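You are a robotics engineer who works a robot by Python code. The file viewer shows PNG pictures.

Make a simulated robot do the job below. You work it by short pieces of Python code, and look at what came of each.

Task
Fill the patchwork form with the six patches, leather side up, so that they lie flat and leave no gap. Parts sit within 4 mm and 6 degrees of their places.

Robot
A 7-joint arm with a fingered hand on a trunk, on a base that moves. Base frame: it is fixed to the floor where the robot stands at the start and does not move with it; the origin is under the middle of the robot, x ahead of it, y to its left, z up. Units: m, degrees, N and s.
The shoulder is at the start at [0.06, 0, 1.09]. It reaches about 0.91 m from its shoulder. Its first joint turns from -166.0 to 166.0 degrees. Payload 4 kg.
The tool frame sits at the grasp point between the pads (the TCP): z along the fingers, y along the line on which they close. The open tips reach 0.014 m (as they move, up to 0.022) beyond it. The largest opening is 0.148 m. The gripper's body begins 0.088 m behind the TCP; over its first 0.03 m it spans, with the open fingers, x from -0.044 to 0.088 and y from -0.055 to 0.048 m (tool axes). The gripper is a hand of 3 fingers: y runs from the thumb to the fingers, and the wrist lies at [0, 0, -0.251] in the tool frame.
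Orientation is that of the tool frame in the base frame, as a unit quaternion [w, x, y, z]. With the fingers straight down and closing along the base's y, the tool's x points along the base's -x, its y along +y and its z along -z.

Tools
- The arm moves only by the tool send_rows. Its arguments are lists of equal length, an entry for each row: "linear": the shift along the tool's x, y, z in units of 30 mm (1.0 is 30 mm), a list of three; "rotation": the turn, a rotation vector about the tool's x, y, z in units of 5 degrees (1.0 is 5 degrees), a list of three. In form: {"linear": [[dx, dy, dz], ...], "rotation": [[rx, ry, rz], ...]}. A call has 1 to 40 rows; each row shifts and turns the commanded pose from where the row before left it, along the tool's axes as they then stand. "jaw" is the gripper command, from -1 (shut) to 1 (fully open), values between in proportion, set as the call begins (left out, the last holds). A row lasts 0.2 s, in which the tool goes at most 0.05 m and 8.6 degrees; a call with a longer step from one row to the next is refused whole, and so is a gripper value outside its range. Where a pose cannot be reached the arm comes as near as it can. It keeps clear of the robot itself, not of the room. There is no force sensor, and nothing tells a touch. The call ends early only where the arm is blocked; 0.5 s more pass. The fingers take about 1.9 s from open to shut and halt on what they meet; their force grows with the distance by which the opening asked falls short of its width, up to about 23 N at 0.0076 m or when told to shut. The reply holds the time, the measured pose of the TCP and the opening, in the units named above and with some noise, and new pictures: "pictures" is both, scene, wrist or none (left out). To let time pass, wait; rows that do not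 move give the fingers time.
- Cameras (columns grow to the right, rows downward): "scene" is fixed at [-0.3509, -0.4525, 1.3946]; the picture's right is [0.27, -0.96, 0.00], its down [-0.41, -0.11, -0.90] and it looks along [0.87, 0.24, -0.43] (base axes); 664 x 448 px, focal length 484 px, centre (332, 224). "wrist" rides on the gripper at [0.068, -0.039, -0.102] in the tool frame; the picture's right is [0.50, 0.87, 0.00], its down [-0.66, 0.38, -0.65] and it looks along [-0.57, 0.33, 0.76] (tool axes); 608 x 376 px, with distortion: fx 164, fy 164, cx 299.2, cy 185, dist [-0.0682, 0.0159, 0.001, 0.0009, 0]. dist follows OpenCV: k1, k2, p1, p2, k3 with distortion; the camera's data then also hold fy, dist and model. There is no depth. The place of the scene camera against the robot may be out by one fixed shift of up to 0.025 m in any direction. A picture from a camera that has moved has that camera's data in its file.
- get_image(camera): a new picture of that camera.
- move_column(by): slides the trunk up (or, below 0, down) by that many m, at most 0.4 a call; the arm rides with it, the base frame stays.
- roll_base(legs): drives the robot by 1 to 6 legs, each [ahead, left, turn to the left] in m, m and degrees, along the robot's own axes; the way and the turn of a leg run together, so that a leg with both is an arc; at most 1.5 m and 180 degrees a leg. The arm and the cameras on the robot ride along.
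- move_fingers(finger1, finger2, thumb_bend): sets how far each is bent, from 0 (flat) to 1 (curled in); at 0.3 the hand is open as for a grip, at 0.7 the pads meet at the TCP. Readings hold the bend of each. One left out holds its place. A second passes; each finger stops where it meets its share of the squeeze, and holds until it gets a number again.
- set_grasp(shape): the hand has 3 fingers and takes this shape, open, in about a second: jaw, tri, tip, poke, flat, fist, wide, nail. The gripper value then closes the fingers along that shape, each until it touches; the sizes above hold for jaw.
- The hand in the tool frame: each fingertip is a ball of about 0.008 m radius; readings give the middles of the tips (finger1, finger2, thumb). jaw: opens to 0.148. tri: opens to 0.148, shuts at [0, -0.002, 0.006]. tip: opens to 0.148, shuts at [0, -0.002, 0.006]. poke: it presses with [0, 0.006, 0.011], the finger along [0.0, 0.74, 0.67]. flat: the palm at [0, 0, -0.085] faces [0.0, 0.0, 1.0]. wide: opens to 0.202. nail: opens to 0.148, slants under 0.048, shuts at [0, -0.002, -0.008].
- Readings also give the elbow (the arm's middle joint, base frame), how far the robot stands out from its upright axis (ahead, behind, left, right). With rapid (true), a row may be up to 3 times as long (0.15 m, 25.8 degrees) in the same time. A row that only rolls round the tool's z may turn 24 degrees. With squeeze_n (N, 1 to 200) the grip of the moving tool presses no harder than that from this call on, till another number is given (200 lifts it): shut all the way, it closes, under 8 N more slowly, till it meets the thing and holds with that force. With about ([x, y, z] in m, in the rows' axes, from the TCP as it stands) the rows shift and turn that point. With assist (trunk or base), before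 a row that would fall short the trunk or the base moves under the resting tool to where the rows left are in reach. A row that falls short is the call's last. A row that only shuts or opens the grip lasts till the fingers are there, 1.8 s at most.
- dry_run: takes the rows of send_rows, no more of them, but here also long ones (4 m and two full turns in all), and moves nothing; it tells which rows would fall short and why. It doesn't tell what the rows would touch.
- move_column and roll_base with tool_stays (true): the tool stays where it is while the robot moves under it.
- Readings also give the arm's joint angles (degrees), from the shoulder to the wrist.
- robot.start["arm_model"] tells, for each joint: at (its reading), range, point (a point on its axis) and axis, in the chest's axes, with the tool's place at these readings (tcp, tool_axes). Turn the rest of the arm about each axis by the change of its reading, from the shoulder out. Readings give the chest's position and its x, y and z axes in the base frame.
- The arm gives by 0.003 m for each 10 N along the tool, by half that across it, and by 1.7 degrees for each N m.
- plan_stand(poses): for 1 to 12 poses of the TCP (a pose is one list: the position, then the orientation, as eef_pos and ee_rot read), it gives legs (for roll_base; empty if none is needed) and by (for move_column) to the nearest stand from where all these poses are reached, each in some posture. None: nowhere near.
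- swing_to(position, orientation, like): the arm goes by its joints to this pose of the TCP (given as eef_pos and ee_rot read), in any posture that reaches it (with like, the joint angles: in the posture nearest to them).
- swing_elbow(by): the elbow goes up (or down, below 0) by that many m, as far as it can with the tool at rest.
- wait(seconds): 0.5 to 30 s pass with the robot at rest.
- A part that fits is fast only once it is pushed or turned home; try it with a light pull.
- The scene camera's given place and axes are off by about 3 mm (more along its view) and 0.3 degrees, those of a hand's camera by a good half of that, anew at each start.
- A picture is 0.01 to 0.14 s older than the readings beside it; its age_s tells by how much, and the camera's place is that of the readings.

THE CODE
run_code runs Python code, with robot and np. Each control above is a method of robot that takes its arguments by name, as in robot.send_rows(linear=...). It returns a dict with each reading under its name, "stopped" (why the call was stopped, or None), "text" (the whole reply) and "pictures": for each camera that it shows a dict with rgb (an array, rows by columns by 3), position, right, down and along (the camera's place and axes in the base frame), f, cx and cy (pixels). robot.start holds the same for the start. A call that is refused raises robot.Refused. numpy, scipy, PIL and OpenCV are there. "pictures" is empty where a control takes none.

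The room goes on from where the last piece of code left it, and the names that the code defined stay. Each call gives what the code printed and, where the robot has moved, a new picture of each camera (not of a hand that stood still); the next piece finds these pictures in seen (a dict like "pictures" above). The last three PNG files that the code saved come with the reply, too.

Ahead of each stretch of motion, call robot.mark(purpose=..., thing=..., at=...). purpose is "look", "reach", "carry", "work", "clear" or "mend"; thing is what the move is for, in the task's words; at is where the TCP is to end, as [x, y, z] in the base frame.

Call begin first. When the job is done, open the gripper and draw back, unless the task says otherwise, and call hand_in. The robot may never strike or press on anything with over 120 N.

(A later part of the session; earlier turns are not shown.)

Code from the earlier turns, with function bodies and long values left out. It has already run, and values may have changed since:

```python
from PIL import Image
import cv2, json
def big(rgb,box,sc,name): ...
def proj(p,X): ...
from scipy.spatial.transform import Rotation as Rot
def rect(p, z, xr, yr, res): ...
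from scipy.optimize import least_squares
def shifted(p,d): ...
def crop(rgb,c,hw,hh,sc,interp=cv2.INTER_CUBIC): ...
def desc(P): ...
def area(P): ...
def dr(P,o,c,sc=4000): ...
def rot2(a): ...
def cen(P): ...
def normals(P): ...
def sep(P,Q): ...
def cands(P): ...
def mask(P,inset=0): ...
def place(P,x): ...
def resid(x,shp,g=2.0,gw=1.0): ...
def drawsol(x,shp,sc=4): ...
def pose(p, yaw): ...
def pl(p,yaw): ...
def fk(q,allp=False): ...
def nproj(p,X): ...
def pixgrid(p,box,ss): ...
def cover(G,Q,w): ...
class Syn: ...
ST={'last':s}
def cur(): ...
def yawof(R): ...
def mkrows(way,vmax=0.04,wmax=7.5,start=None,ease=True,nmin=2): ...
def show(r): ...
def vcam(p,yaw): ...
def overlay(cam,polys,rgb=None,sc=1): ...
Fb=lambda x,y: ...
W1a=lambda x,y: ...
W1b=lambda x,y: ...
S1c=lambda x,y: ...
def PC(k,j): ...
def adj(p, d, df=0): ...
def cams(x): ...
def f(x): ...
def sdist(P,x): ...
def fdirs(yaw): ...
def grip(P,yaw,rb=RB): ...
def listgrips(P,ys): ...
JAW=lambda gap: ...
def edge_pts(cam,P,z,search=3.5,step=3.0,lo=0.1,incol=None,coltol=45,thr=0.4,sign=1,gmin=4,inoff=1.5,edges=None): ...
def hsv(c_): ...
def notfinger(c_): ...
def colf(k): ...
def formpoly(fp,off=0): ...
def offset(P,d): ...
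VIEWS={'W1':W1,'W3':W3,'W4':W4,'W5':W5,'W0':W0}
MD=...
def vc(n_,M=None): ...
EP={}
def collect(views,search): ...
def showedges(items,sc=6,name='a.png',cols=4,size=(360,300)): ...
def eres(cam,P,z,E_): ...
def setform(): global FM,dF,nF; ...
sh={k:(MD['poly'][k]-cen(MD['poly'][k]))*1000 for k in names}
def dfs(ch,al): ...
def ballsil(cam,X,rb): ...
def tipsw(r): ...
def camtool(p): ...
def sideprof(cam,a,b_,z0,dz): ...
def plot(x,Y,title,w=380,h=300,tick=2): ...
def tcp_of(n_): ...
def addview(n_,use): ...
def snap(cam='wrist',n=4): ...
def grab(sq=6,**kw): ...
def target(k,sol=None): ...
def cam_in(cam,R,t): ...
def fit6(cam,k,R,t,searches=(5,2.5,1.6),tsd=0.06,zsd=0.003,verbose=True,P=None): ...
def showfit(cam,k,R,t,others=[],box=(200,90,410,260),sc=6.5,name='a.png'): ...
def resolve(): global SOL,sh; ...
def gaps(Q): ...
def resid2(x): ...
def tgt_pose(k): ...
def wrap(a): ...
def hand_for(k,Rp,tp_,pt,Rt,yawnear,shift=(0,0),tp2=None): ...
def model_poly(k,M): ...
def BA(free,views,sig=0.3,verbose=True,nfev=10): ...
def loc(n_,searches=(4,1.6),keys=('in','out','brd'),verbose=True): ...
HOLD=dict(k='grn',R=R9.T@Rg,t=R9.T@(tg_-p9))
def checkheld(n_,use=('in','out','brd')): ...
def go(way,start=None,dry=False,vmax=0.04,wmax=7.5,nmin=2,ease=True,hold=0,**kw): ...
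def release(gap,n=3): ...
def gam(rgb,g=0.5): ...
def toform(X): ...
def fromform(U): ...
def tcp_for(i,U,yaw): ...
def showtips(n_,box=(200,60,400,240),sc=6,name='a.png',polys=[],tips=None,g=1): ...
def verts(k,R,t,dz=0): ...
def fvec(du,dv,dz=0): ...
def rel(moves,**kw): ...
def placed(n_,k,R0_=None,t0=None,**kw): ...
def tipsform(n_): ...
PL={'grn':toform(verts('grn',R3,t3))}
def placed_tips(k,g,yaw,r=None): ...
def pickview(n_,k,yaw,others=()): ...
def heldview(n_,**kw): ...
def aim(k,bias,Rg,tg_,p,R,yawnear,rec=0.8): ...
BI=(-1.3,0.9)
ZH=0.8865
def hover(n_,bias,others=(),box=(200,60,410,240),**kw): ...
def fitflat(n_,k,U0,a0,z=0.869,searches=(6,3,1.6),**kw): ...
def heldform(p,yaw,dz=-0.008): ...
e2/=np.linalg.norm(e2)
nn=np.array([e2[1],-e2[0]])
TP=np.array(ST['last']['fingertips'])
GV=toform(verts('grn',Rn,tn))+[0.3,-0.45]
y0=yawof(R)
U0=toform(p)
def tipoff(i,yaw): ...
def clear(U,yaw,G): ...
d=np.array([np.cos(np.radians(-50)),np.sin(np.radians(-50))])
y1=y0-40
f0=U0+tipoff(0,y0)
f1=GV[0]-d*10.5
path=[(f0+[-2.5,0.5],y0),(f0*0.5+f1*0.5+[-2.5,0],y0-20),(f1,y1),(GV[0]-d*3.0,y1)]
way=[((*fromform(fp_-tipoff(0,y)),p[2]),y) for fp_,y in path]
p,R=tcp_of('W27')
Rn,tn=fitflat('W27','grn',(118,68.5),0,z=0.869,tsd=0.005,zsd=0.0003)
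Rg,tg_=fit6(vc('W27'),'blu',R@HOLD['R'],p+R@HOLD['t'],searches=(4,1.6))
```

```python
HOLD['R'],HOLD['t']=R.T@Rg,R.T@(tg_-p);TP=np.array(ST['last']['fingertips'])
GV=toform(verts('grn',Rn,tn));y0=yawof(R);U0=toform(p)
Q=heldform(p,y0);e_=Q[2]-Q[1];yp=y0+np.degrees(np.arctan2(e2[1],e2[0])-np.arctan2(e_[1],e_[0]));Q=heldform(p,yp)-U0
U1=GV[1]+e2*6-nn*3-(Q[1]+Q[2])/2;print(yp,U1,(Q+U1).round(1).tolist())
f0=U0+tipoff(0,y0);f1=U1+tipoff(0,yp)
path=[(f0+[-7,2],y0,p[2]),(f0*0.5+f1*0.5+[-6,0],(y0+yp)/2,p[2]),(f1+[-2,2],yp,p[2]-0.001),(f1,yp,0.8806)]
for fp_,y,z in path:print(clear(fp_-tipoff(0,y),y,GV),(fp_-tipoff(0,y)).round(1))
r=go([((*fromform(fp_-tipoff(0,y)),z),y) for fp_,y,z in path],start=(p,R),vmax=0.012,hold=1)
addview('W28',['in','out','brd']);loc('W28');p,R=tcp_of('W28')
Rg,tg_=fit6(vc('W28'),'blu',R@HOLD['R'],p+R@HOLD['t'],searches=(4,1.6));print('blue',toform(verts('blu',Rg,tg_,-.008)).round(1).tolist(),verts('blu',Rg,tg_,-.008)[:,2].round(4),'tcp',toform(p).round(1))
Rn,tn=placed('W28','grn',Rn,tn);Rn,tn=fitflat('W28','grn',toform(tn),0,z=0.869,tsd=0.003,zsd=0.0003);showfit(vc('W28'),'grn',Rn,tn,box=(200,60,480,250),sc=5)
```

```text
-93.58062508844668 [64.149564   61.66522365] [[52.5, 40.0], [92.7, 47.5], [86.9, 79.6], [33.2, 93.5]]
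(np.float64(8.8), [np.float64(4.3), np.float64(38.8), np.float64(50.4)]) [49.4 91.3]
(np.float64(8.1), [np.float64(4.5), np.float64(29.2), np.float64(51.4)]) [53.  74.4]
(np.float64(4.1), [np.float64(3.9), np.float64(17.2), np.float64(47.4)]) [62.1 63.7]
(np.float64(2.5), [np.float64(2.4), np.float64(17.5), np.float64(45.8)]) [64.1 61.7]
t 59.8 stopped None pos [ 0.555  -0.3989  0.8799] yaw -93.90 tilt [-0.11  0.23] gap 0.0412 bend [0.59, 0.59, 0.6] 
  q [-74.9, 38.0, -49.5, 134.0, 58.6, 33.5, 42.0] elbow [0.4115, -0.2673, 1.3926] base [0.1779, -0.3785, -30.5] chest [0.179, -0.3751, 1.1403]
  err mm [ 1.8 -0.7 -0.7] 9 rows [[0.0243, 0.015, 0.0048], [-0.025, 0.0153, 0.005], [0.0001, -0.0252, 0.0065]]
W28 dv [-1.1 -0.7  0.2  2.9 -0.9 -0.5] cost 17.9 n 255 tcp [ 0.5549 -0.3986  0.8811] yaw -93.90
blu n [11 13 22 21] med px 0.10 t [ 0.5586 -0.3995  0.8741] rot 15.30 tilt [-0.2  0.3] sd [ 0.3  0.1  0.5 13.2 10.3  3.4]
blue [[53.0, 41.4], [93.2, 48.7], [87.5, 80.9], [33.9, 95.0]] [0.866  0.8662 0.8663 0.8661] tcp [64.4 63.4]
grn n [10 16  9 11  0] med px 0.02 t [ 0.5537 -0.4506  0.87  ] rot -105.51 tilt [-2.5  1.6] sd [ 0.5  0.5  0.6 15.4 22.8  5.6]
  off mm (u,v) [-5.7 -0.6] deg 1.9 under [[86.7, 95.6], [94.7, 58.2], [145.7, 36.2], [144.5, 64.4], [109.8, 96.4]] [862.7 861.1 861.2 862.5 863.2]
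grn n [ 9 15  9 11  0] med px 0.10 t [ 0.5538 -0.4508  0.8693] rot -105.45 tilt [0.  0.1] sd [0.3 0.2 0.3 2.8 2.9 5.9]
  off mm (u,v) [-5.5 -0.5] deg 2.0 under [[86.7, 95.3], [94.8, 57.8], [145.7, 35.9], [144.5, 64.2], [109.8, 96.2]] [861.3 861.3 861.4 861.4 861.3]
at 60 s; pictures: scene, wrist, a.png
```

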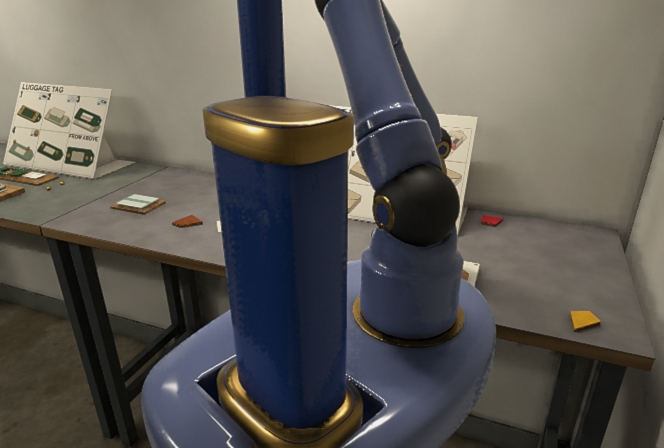

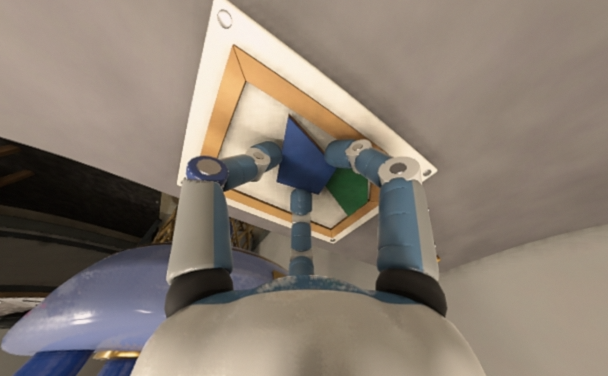

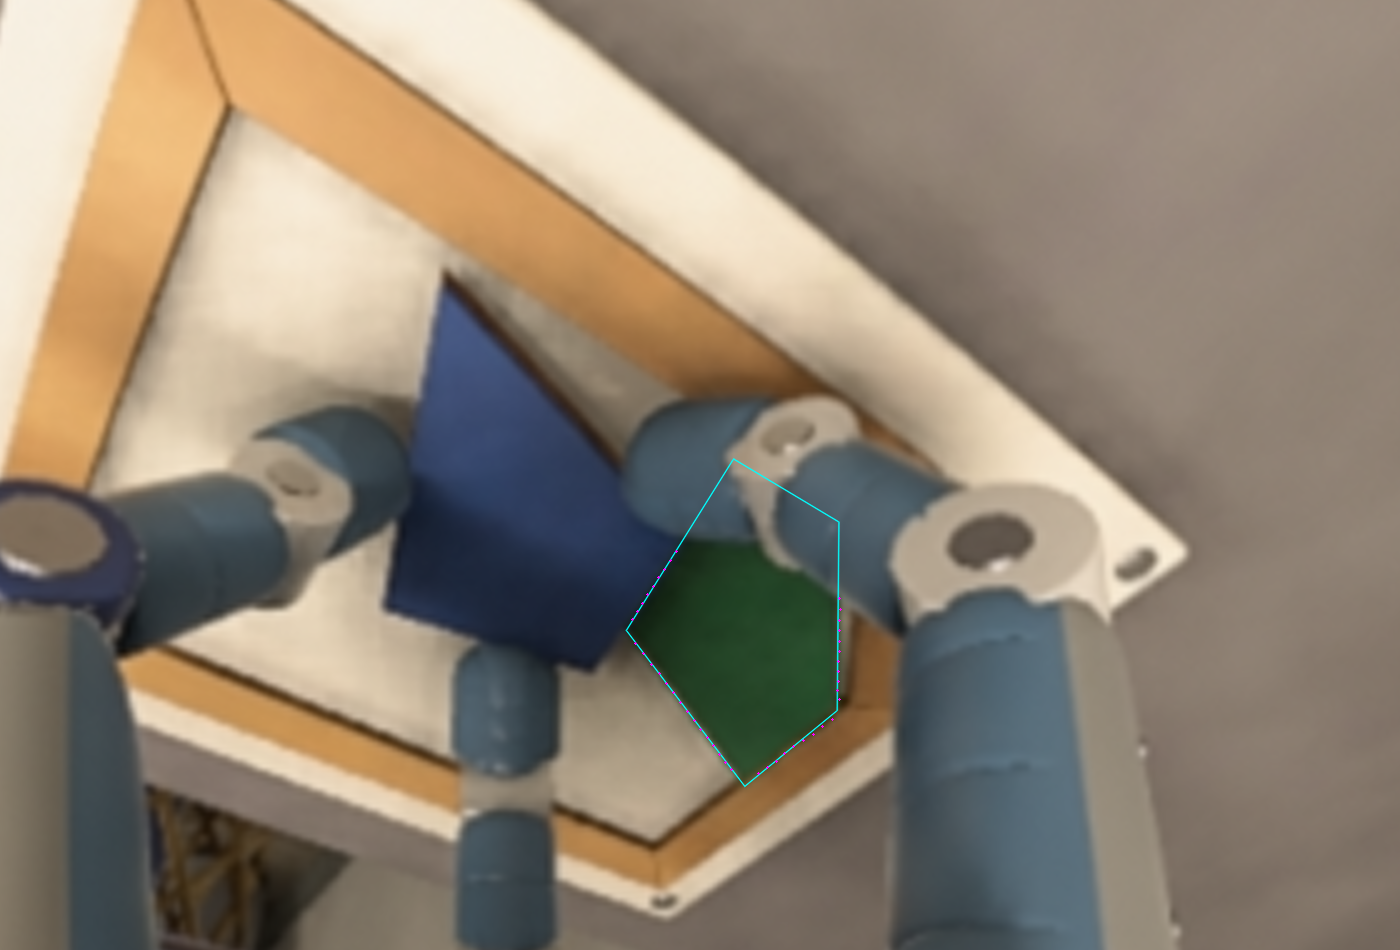

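```python
HOLD['R'],HOLD['t']=R.T@Rg,R.T@(tg_-p)
r=rel([(8.9,1.6,0)],vmax=0.003,hold=1)
addview('W29',['in','out','brd']);loc('W29');p,R=tcp_of('W29')
Rg,tg_=fit6(vc('W29'),'blu',R@HOLD['R'],p+R@HOLD['t'],searches=(4,1.6));print('blue',toform(verts('blu',Rg,tg_,-.008)).round(1).tolist(),verts('blu',Rg,tg_,-.008)[:,2].round(4),'tcp',toform(p).round(1))
Rn,tn=fitflat('W29','grn',cen(toform(target('grn'))),0,z=0.869,tsd=0.003,zsd=0.0003,searches=(3,1.6));showfit(vc('W29'),'grn',Rn,tn,box=(200,60,480,250),sc=5)
```

```text
t 61.3 stopped None pos [ 0.5538 -0.4057  0.8803] yaw -93.32 tilt [-0.11  0.23] gap 0.0412 bend [0.59, 0.59, 0.6] 
  q [-74.3, 38.5, -50.4, 134.2, 59.4, 34.1, 39.4] elbow [0.4111, -0.269, 1.3905] base [0.1779, -0.3785, -30.5] chest [0.1791, -0.3749, 1.14]
  err mm [ 0.   1.5 -0.3] 7 rows [[0.0243, 0.015, 0.0048], [-0.0246, 0.014, 0.0054], [0.0001, -0.0252, 0.0065]]
W29 dv [-0.5 -0.6  1.2  1.9 -1.8 -0.5] cost 15.3 n 252 tcp [ 0.5538 -0.4071  0.8804] yaw -93.40
blu n [11 13 22 21] med px 0.08 t [ 0.5573 -0.4078  0.8729] rot 15.67 tilt [0.4 0.6] sd [ 0.3  0.1  0.5 13.9 10.6  3.2]
blue [[61.7, 41.0], [101.8, 48.5], [95.9, 80.6], [42.2, 94.4]] [0.865  0.8654 0.8651 0.8645] tcp [72.9 63.3]
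grn n [ 9 15  9 11  0] med px 0.12 t [ 0.5526 -0.4584  0.8689] rot -107.74 tilt [-0.  -0.1] sd [0.3 0.2 0.3 2.9 3.  6.8]
  off mm (u,v) [ 2.2 -0.8] deg -0.3 under [[95.5, 96.1], [102.0, 58.4], [152.1, 34.5], [152.0, 62.7], [118.6, 96.1]] [861.  860.9 860.8 860.9 860.9]
at 61 s; pictures: scene, wrist, a.png
```

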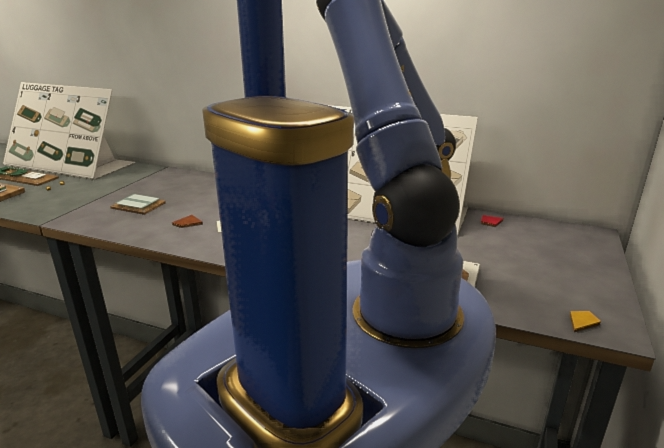

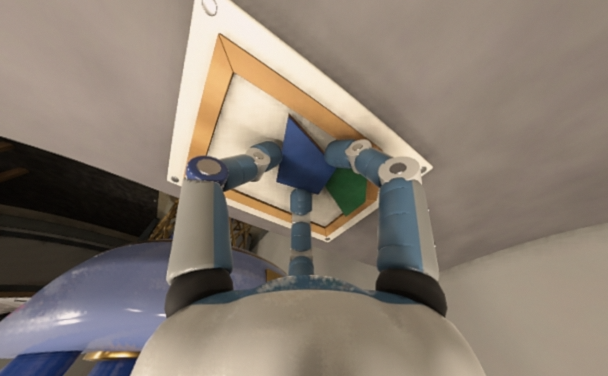

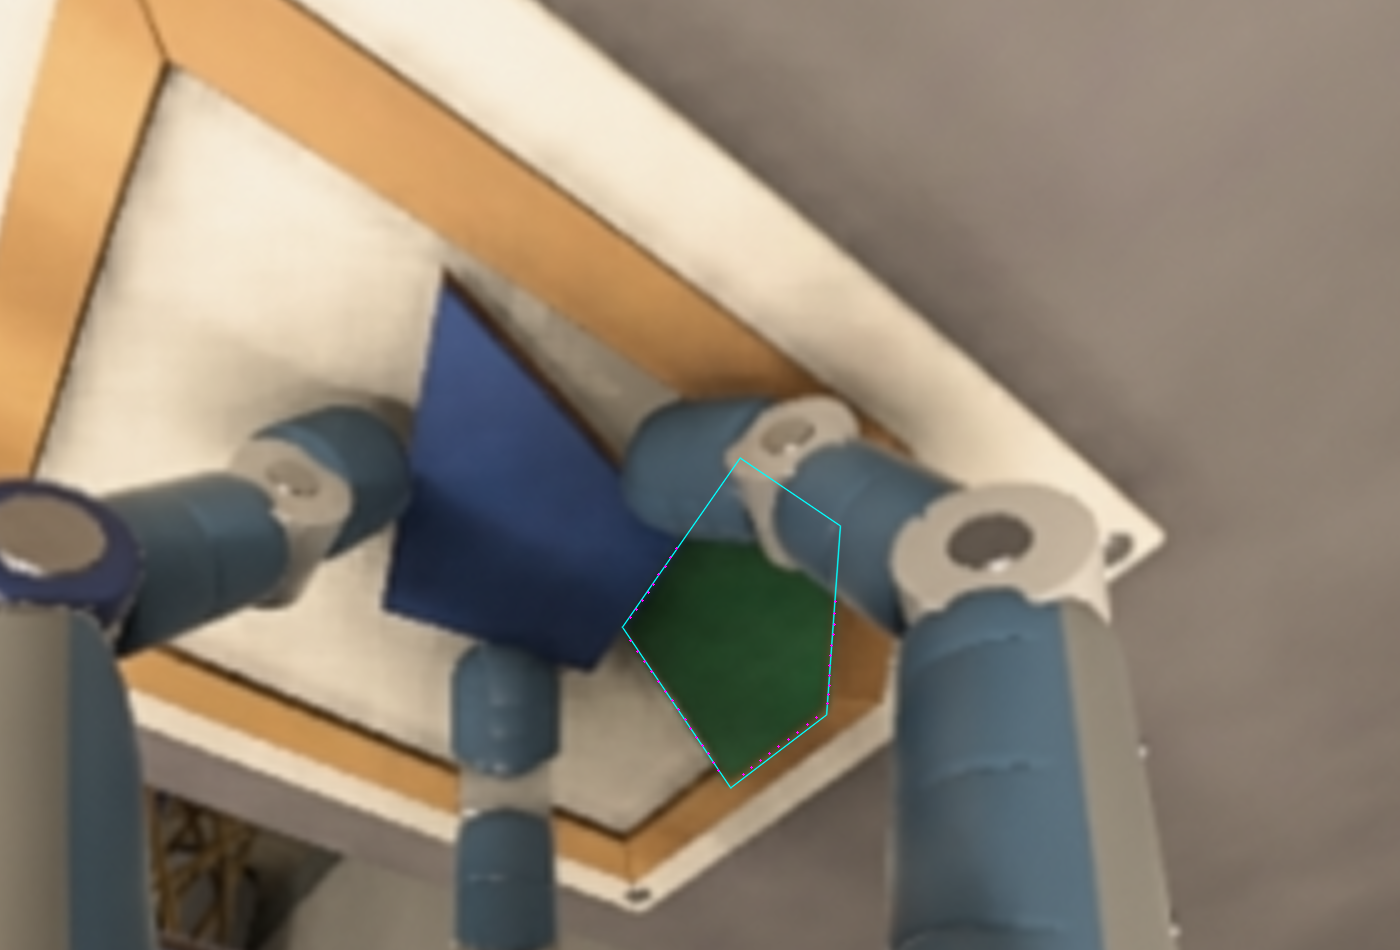

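```python
HOLD['R'],HOLD['t']=R.T@Rg,R.T@(tg_-p)
xy,yw=aim('blu',BI,Rg,tg_,p,R,-104);print(xy,yw)
robot.mark(purpose="carry",thing="blue patch",at=[float(xy[0]),float(xy[1]),ZH])
y0=yawof(R);pb=p+fvec(-7,-1.2,0)
lin,ro=mkrows([(pb,y0)],vmax=0.004,start=(p,R),nmin=2,ease=False)
l2,r2=mkrows([(pb+[0,0,0.02],y0),((*xy,0.90),yw),((*xy,ZH+0.001),yw)],vmax=0.014,start=pose(pb,y0))
lin+=l2+[[0,0,0]];ro+=r2+[[0,0,0]]
r=robot.send_rows(linear=lin,rotation=ro,pictures='wrist');ST['last']=r;ST['yaw']=yw;ST['cmd']=pose((*xy,ZH+0.001),yw);show(r)
p,R,Rg,tg_,xy,yw=hover('W30',BI)
Rn,tn=placed('W30','grn');PL['grn']=toform(verts('grn',Rn,tn))
```

```text
[ 0.50714623 -0.4519403 ] -105.68302076306804
t 63.8 stopped None pos [ 0.5086 -0.4517  0.886 ] yaw -105.87 tilt [-0.23  0.03] gap 0.0412 bend [0.59, 0.59, 0.6] 
  q [-69.1, 34.1, -53.2, 142.4, 61.6, 30.7, 38.9] elbow [0.4125, -0.2988, 1.407] base [0.1779, -0.3785, -30.5] chest [0.1791, -0.3751, 1.14]
W30 dv [-1.   0.2  0.2  2.5  0.1  2.1] cost 19.5 n 199 tcp [ 0.507  -0.4521  0.8872] yaw -106.03
blu n [10 13 21 21] med px 0.07 t [ 0.5101 -0.4537  0.8796] rot 3.07 tilt [1.6 1.7] sd [ 0.3  0.1  0.6 14.1 14.6  3.5]
in tool [3.4 0.7 7.6] was [3.6 0.6 7.4] turned [-2.1  1.2 -1.7]
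correction (u,v) mm [-0.3  0.4] deg 0.3 underside [871.6 873.  872.2 870. ] [[107.3, 2.0], [148.1, 0.7], [149.4, 33.3], [99.9, 58.4]]
grn n [29 20  3 30 17] med px 0.17 t [ 0.5537 -0.4565  0.8727] rot -107.16 tilt [-4.5 -2.4] sd [ 0.1  0.1  0.4 16.5 22.5  3.8]
  off mm (u,v) [0.2 0. ] deg 0.2 under [[92.9, 97.2], [99.7, 59.6], [149.8, 36.3], [149.6, 64.4], [116.0, 97.4]] [868.2 865.1 860.8 862.9 867.1]
at 64 s; pictures: scene, wrist, a.png
```

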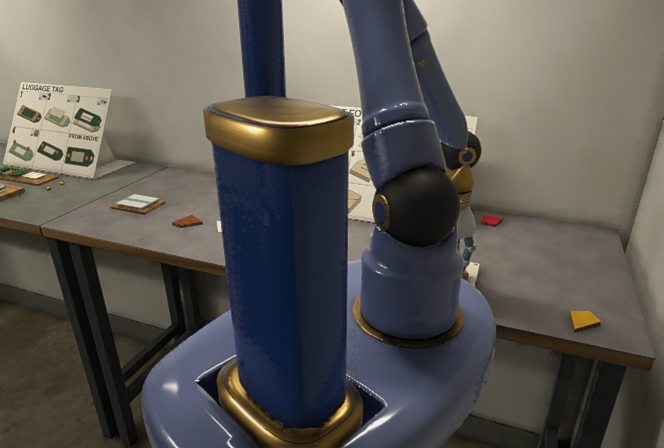

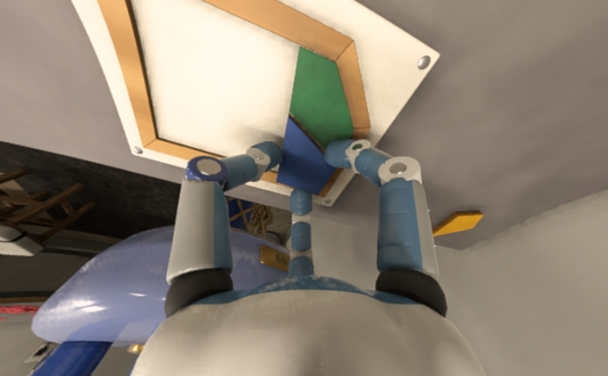

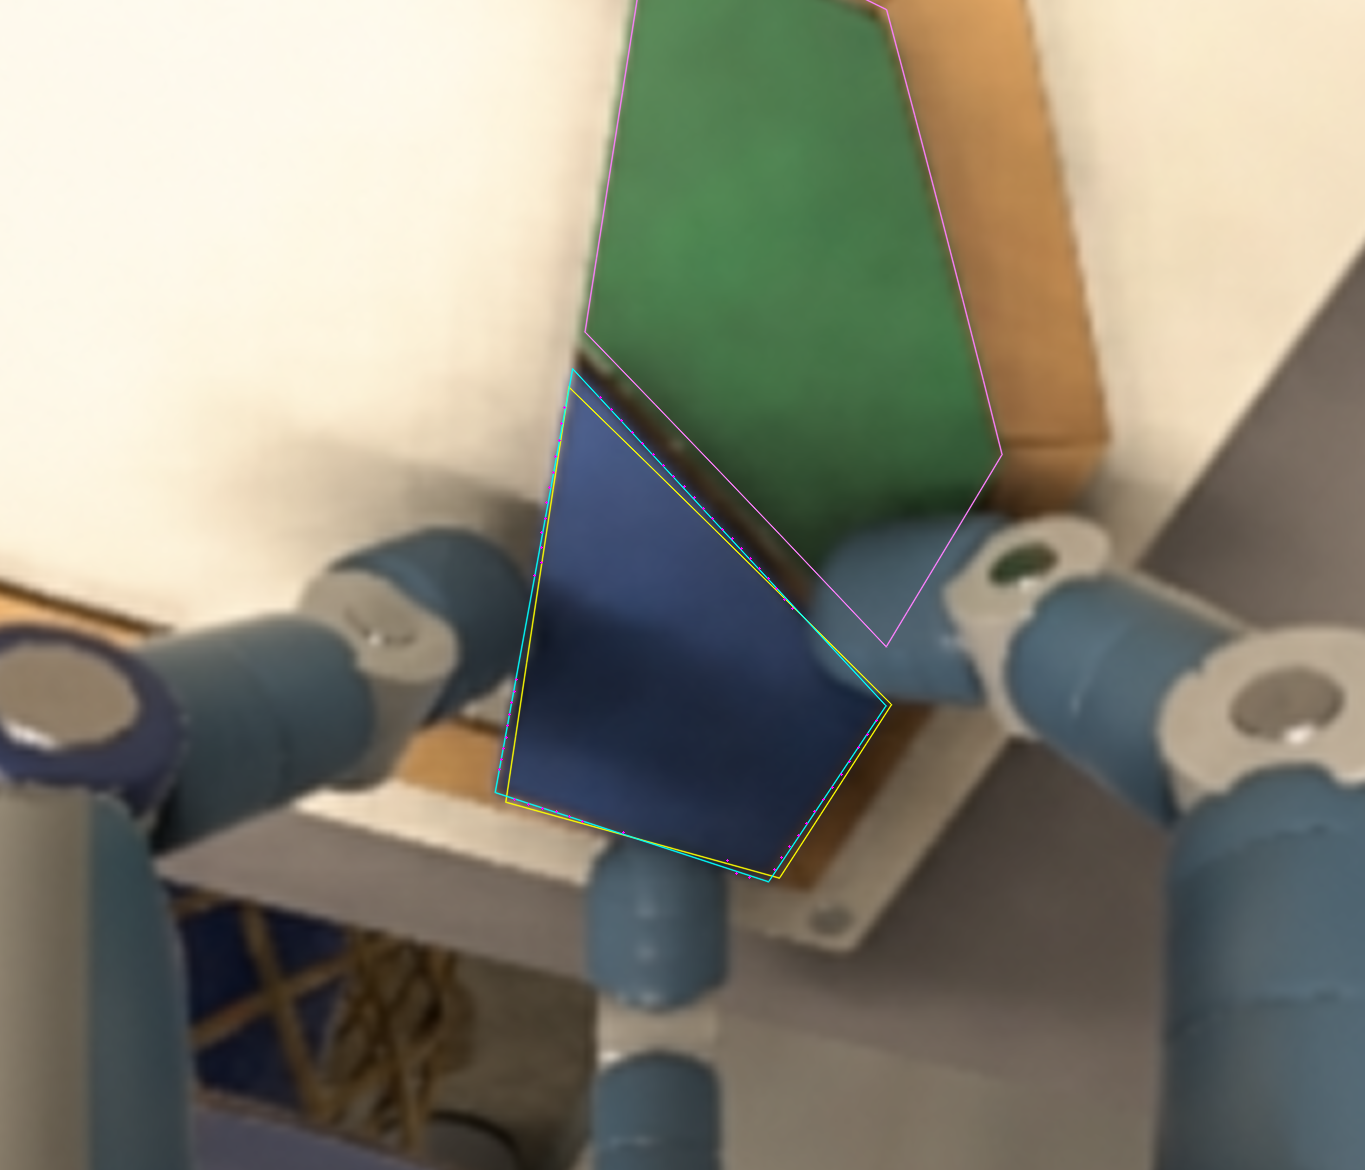

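```python
def fitmulti(views,k,R,t,searches=(3,1.6),tsd=0.1,zsd=0.005,verbose=True):
    P=sh[k]/1000;R_,t_=R.copy(),np.array(t,float);x=np.zeros(6);cs=[vc(n_) for n_ in views]
    def T(x): return Rot.from_rotvec(x[3:]).as_matrix()@R_,t_+x[:3]
    for se in searches:
        Es=[edge_pts(cam_in(c_,*T(x)),P,0,search=se,step=2,lo=0.07,incol=colf(k)) for c_ in cs];sig=0.7 if se>2.5 else 0.3
        def f(y):
            e_=np.concatenate([eres(cam_in(c_,*T(y/1000)),P,0,E_) for c_,E_ in zip(cs,Es)])/sig
            return np.r_[np.sign(e_)*np.sqrt(np.log1p(e_*e_))*0.7,y/1000/[.01,.01,zsd,tsd,tsd,.2]]
        o=least_squares(f,x*1000+1e-3);x=o.x/1000
    R,t=T(x);c_,a=tgt_pose(k)
    if verbose:
        print(k,views,'med px',[round(float(np.median(np.abs(eres(cam_in(c2,R,t),P,0,E_)))),2) if len(E_) else None for c2,E_ in zip(cs,Es)],[len(E_) for E_ in Es],'z %.4f'%t[2],'tilt',np.degrees(R[:2,2]).round(1),'off',(toform(t)-toform(c_)).round(1),'deg %.1f'%wrap(np.degrees(np.arctan2(R[1,0],R[0,0]))-a),'\n   under',toform(verts(k,R,t,-.008)).round(1).tolist(),(verts(k,R,t,-.008)[:,2]*1000).round(1))
    return R,t
Rm,tm=fitmulti(['W29','W30'],'grn',Rn,tn)
fitmulti(['W29'],'grn',Rm,tm);fitmulti(['W30'],'grn',Rm,tm)
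VIEWS['W30']['rgb']=snap(n=10)['rgb']
im=overlay(vc('W30'),[(formpoly(MD['fp']),MD['zr'],(255,0,255))],rgb=gam(VIEWS['W30']['rgb'],0.7),sc=10)
cv2.polylines(im,[((proj(vc('W30'),verts('grn',Rm,tm))*10-.5)*16).astype(np.int32)],True,(0,255,255),1,cv2.LINE_AA,4)
Image.fromarray(im[300:1700,2700:3900]).save('a.png')
big(gam(VIEWS['W29']['rgb'],0.55),(300,150,400,235),12,'b.png')
```

```text
grn ['W29', 'W30'] med px [0.19, 0.23] [45, 99] z 0.8715 tilt [-2.6 -2.2] off [0.3 0. ] deg 0.3 
   under [[93.0, 96.9], [99.9, 59.3], [150.1, 36.0], [149.8, 64.2], [116.1, 97.2]] [865.8 864.  860.9 862.1 864.9]
grn ['W29'] med px [0.06] [45] z 0.8703 tilt [ 0.5 -2.8] off [0.6 0.4] deg -0.4 
   under [[93.6, 97.3], [100.1, 59.6], [150.1, 35.6], [150.0, 63.8], [116.7, 97.2]] [863.3 863.5 861.5 861.1 862.2]
grn ['W30'] med px [0.16] [99] z 0.8729 tilt [-5.6 -2.2] off [ 0.1 -0. ] deg 0.1 
   under [[93.0, 97.3], [99.6, 59.8], [149.7, 36.4], [149.5, 64.5], [116.1, 97.5]] [869.  865.1 860.5 863.1 867.9]
at 64 s; pictures: a.png, b.png
```

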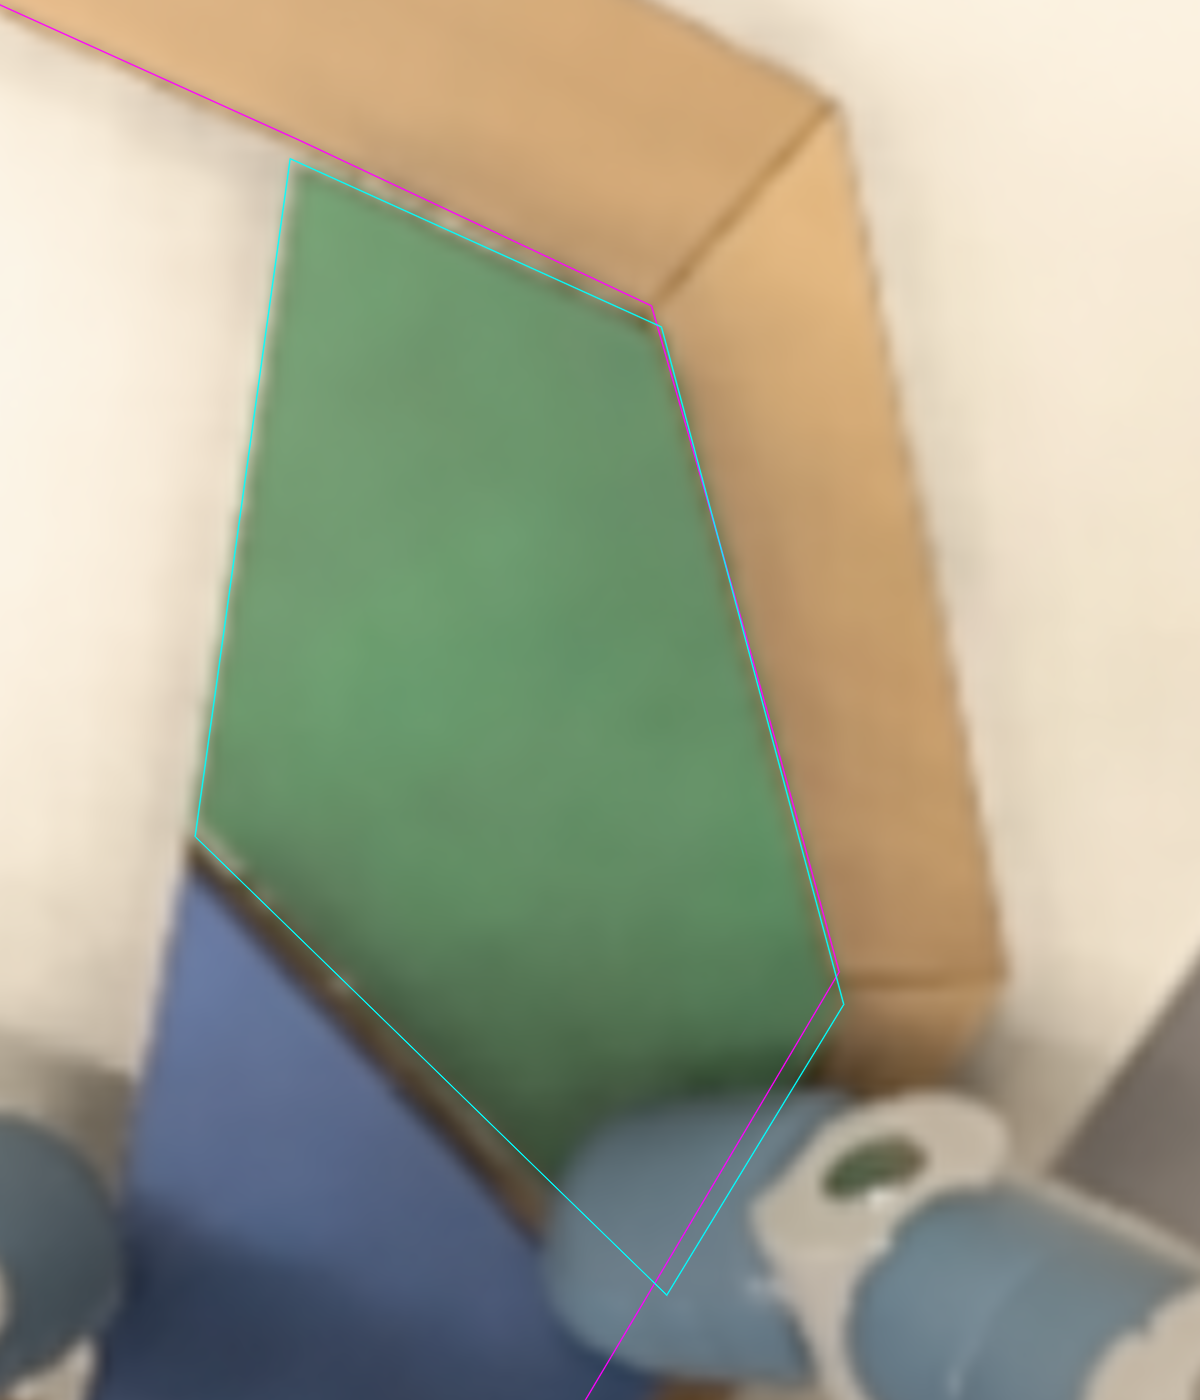

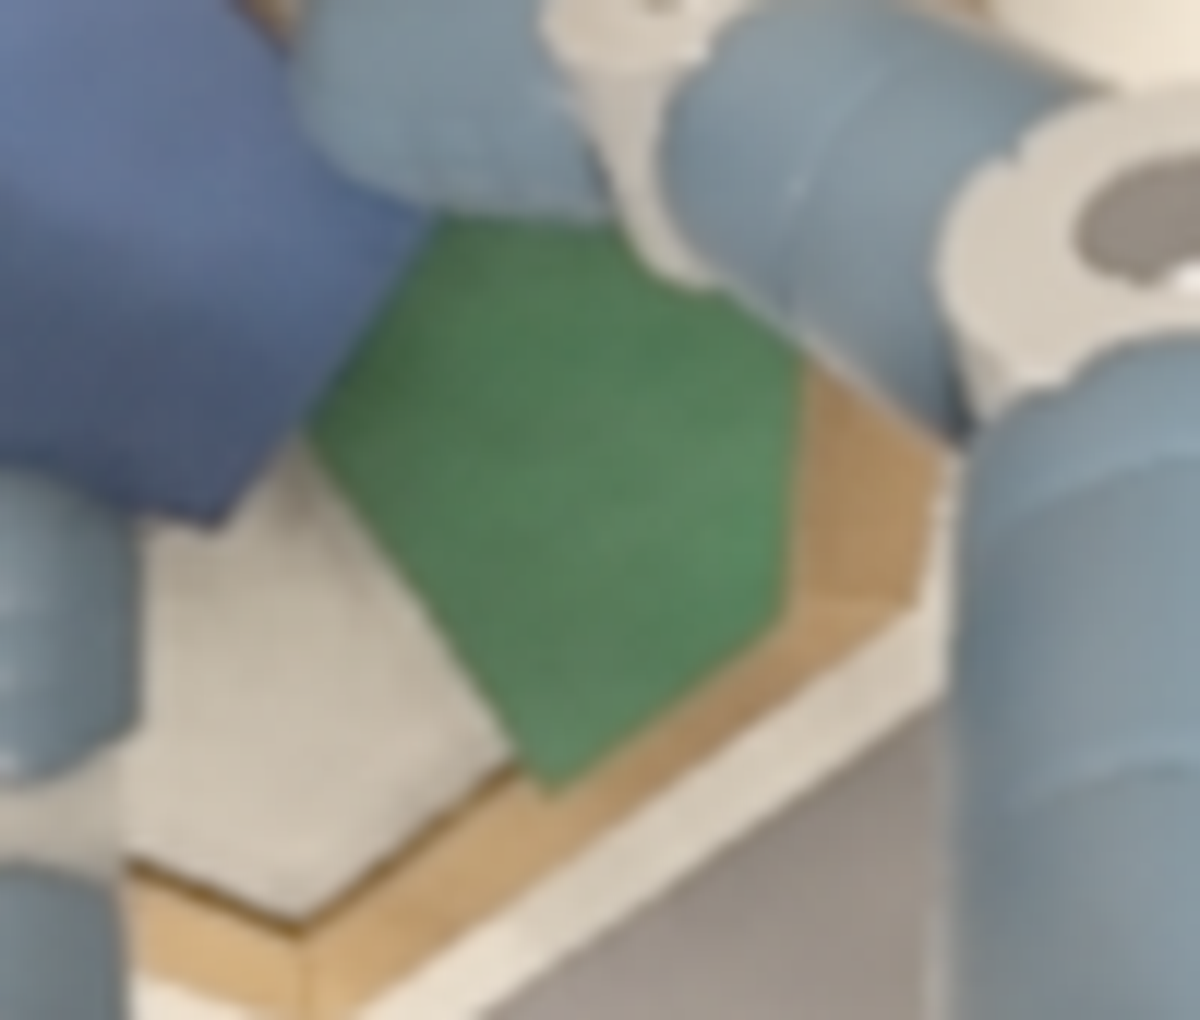

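```python
cam=vc('W30');Rf,tf=fitflat('W30','grn',cen(toform(target('grn'))),0,z=0.8692,tsd=0.001,zsd=0.0002,searches=(2.5,1.6))
im=overlay(cam,[(formpoly(MD['fp']),MD['zr'],(255,0,0))],sc=10)
cv2.polylines(im,[((proj(cam,verts('grn',Rf,tf))*10-.5)*16).astype(np.int32)],True,(0,255,255),1,cv2.LINE_AA,4)
for e_,u,v in ST['E']:cv2.circle(im,(int(u*10),int(v*10)),2,(255,0,255),-1)
for e_,u,v in EP['W30','in']:cv2.circle(im,(int(u*10),int(v*10)),2,(0,0,255),-1)
Image.fromarray(im[300:1700,2700:3900]).save('a.png')
er=eres(cam_in(cam,Rf,tf),sh['grn']/1000,0,ST['E'])
for i in range(5):print(i,er[ST['E'][:,0]==i].round(1))
for k in('in','out','brd'):
    er=eres(cam,*model_poly(k,MD),EP['W30',k]);print(k,[(i,int((EP['W30',k][:,0]==i).sum()),round(float(np.median(er[EP['W30',k][:,0]==i])),2)) for i in range(5) if (EP['W30',k][:,0]==i).any()])
```

```text
grn n [28 18  3 30 17] med px 0.17 t [ 0.5535 -0.4565  0.8694] rot -107.69 tilt [0. 0.] sd [0.1 0.1 0.2 1.  1.  3.1]
  off mm (u,v) [ 0.2 -0.2] deg -0.3 under [[93.4, 96.7], [100.0, 59.0], [150.1, 35.1], [150.0, 63.4], [116.5, 96.7]] [861.4 861.4 861.4 861.4 861.4]
0 [-0.1 -0.2 -0.2 -0.1 -0.2  0.  -0.1 -0.1 -0.  -0.  -0.1  0.1 -0.  -0.
  0.2  0.1  0.1  0.3  0.2  0.1  0.3  0.3  0.2  0.3  0.4  0.3  0.2  0.4]
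1 [-0.6  0.8  0.9  0.8  0.9  1.1 -0.1 -0.1  0.1  0.2  0.1 -0.  -0.  -0.1
 -0.1  0.2  0.2  0.2]
2 [0.5 0.5 0.5]
3 [ 0.8  0.8  0.8  0.8  0.9  1.   0.9  1.   0.9  0.9  1.   1.1  1.   1.1
  1.   1.   0.9  0.8  0.8  0.9  1.  -0.2 -0.1  1.  -0.2  1.   0.9 -0.1
  0.   1. ]
4 [-0.6 -0.7  0.2 -0.8 -0.9 -0.1 -0.1 -0.1 -0.1  0.   0.   0.1  0.1  0.1
  0.1 -0.1 -0.1]
in [(0, 13, 0.09), (2, 18, 0.2), (3, 19, 0.28), (4, 27, -0.0)]
out [(0, 8, 0.21), (2, 23, -0.11), (3, 8, 0.13), (4, 23, 0.03)]
brd [(0, 14, 0.07), (1, 13, -0.17), (2, 7, -0.51), (3, 20, -0.09)]
at 64 s; pictures: a.png
```

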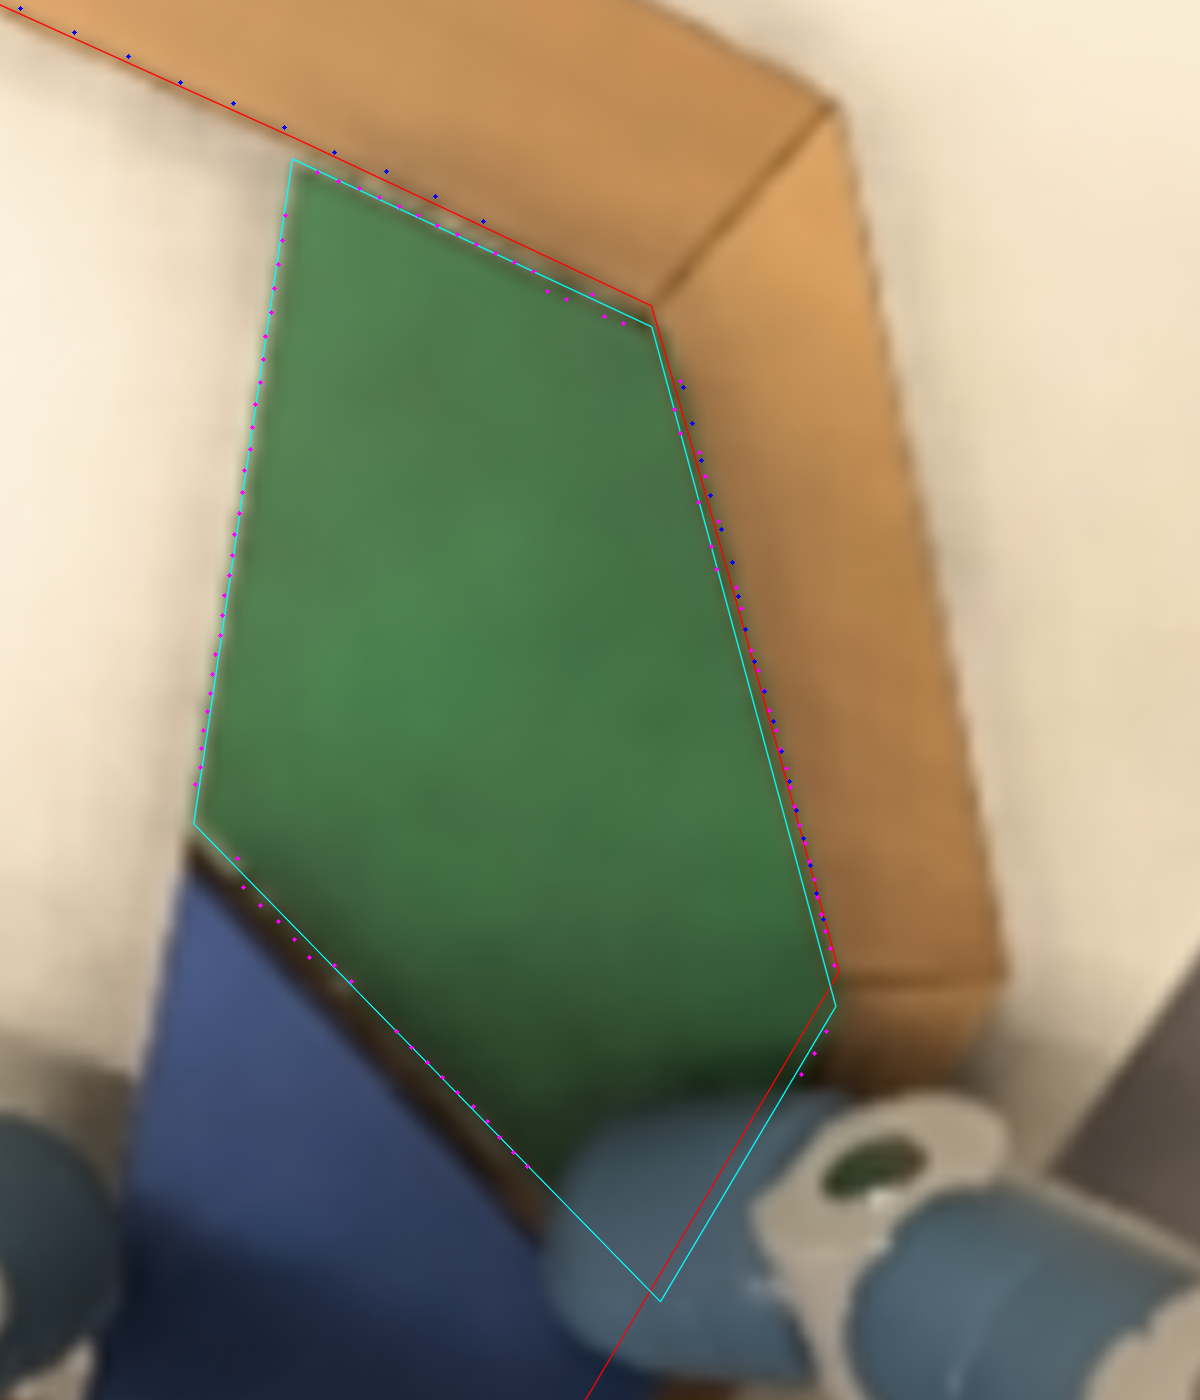

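```python
PL['grn']=toform(verts('grn',Rf,tf))
r=rel([(-0.5,0.0,-0.3,0.6)],vmax=0.004,nmin=1,ease=False,hold=2)
p,R,Rg,tg_,xy,yw=hover('W31',BI,tsd=0.015)
```

```text
t 64.5 stopped None pos [ 0.5088 -0.4516  0.8858] yaw -105.40 tilt [-0.23  0.03] gap 0.0412 bend [0.59, 0.59, 0.6] 
  q [-69.0, 34.0, -53.0, 142.3, 61.5, 30.6, 38.5] elbow [0.4087, -0.2942, 1.4108] base [0.1779, -0.3785, -30.5] chest [0.179, -0.3751, 1.14]
  err mm [ 1.6 -0.2 -1.4] 3 rows [[0.0243, 0.015, 0.0048], [-0.0246, 0.014, 0.0054], [0.0001, -0.0252, 0.0065]]
W31 dv [-1.   0.   1.6  1.9  0.4  1.1] cost 19.3 n 198 tcp [ 0.5074 -0.4519  0.8865] yaw -105.51
blu n [11 13 22 21] med px 0.09 t [ 0.5106 -0.4535  0.879 ] rot 3.63 tilt [1.1 1.5] sd [ 0.2  0.1  0.4 10.2 10.   3.3]
in tool [3.5 0.7 7.5] was [3.4 0.7 7.6] turned [-1.8  0.8 -1.6]
correction (u,v) mm [-0.1 -0.2] deg -0.2 underside [870.8 872.  871.5 869.7] [[107.2, 2.4], [148.0, 1.5], [149.0, 34.1], [99.3, 58.7]]
at 65 s; pictures: scene, wrist, a.png
```

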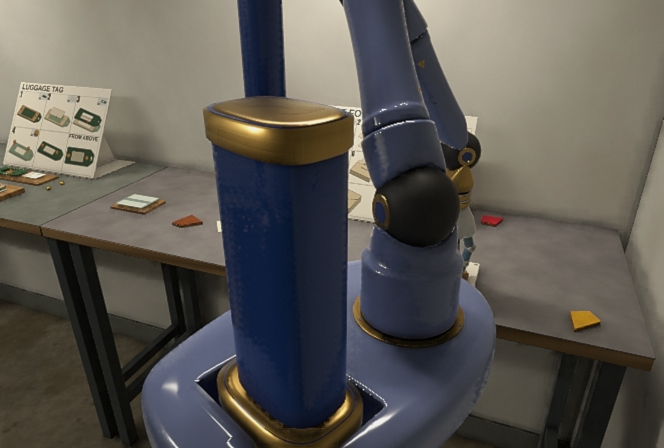

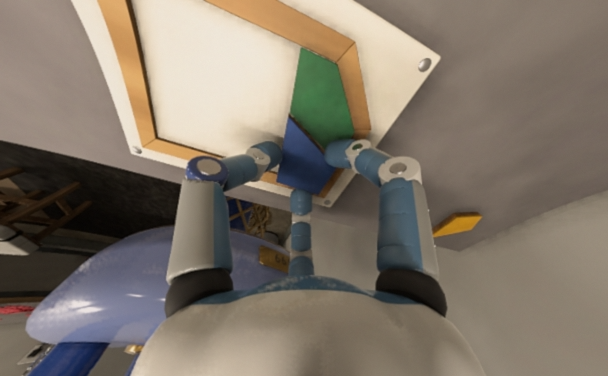

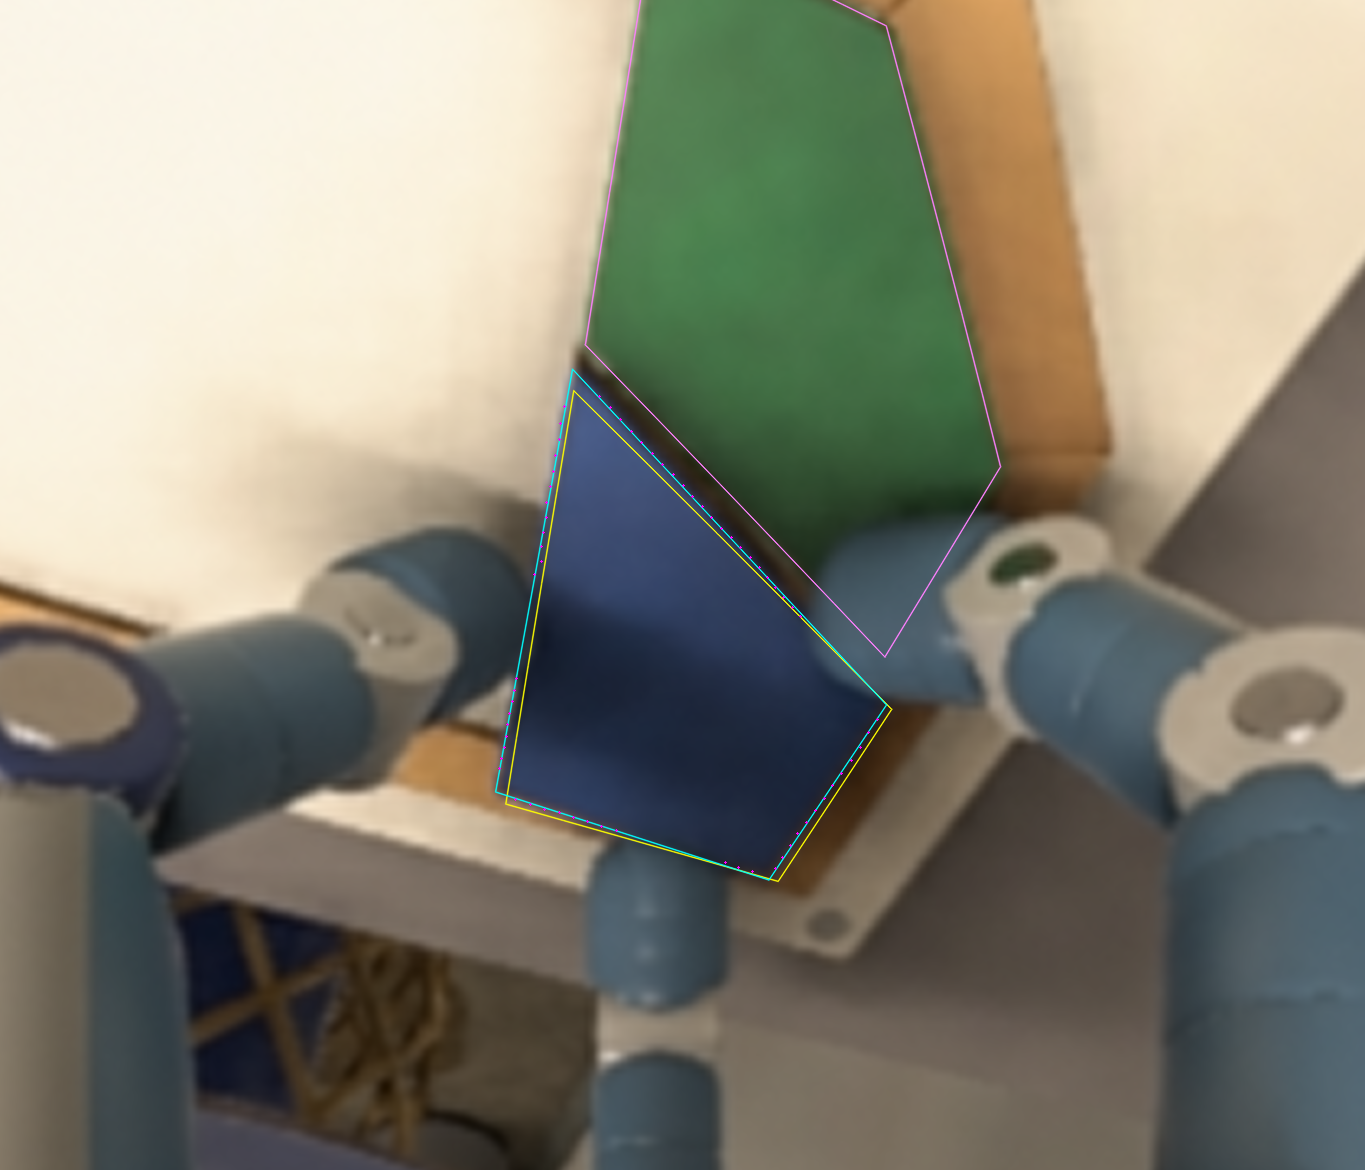

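```python
robot.mark(purpose="clear",thing="blue patch",at=[float(v) for v in ST['cmd'][0]])
r=release(0.056,n=2)
addview('W32',['in','out','brd']);loc('W32')
R2,t2=placed('W32','blu');showfit(vc('W32'),'blu',R2,t2,others=[(target('blu'),0.8693,(255,255,0)),(fromform(PL['grn']),0.8693,(255,128,255))],box=(200,60,410,240))
Rf,tf=fitflat('W32','blu',toform(t2),0,z=0.8693,tsd=0.001,zsd=0.0002,searches=(3,1.6))
```

```text
t 65.9 stopped None pos [ 0.5088 -0.4515  0.8859] yaw -105.40 tilt [-0.23  0.03] gap 0.0568 bend [0.55, 0.55, 0.55] 
  q [-69.0, 34.0, -53.0, 142.3, 61.5, 30.6, 38.5] elbow [0.4087, -0.2942, 1.4108] base [0.1779, -0.3785, -30.5] chest [0.179, -0.3751, 1.14]
[[0.0307, 0.018, 0.0055], [-0.0314, 0.0181, 0.0064], [-0.0001, -0.0361, 0.0063]]
W32 dv [-1.  -0.1  1.7  1.9  0.2  0.6] cost 22.9 n 205 tcp [ 0.5075 -0.4519  0.8865] yaw -105.50
blu n [17 13 28 26] med px 0.10 t [ 0.5097 -0.4541  0.869 ] rot 4.01 tilt [-0.7  1.2] sd [ 0.3  0.1  0.5 11.2 11.3  3.4]
  off mm (u,v) [-0.7  0.3] deg -0.8 under [[108.0, 1.7], [148.8, 1.0], [149.5, 33.6], [99.7, 57.9]] [860.4 861.1 861.6 861. ]
blu n [17 13 28 26] med px 0.11 t [ 0.5097 -0.4541  0.8692] rot 4.09 tilt [-0.  0.] sd [0.1 0.1 0.2 1.  1.  2.9]
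  off mm (u,v) [-0.7  0.3] deg -0.7 under [[107.8, 1.6], [148.7, 1.0], [149.4, 33.6], [99.5, 57.9]] [861.2 861.2 861.2 861.2]
at 66 s; pictures: scene, wrist, a.png
```

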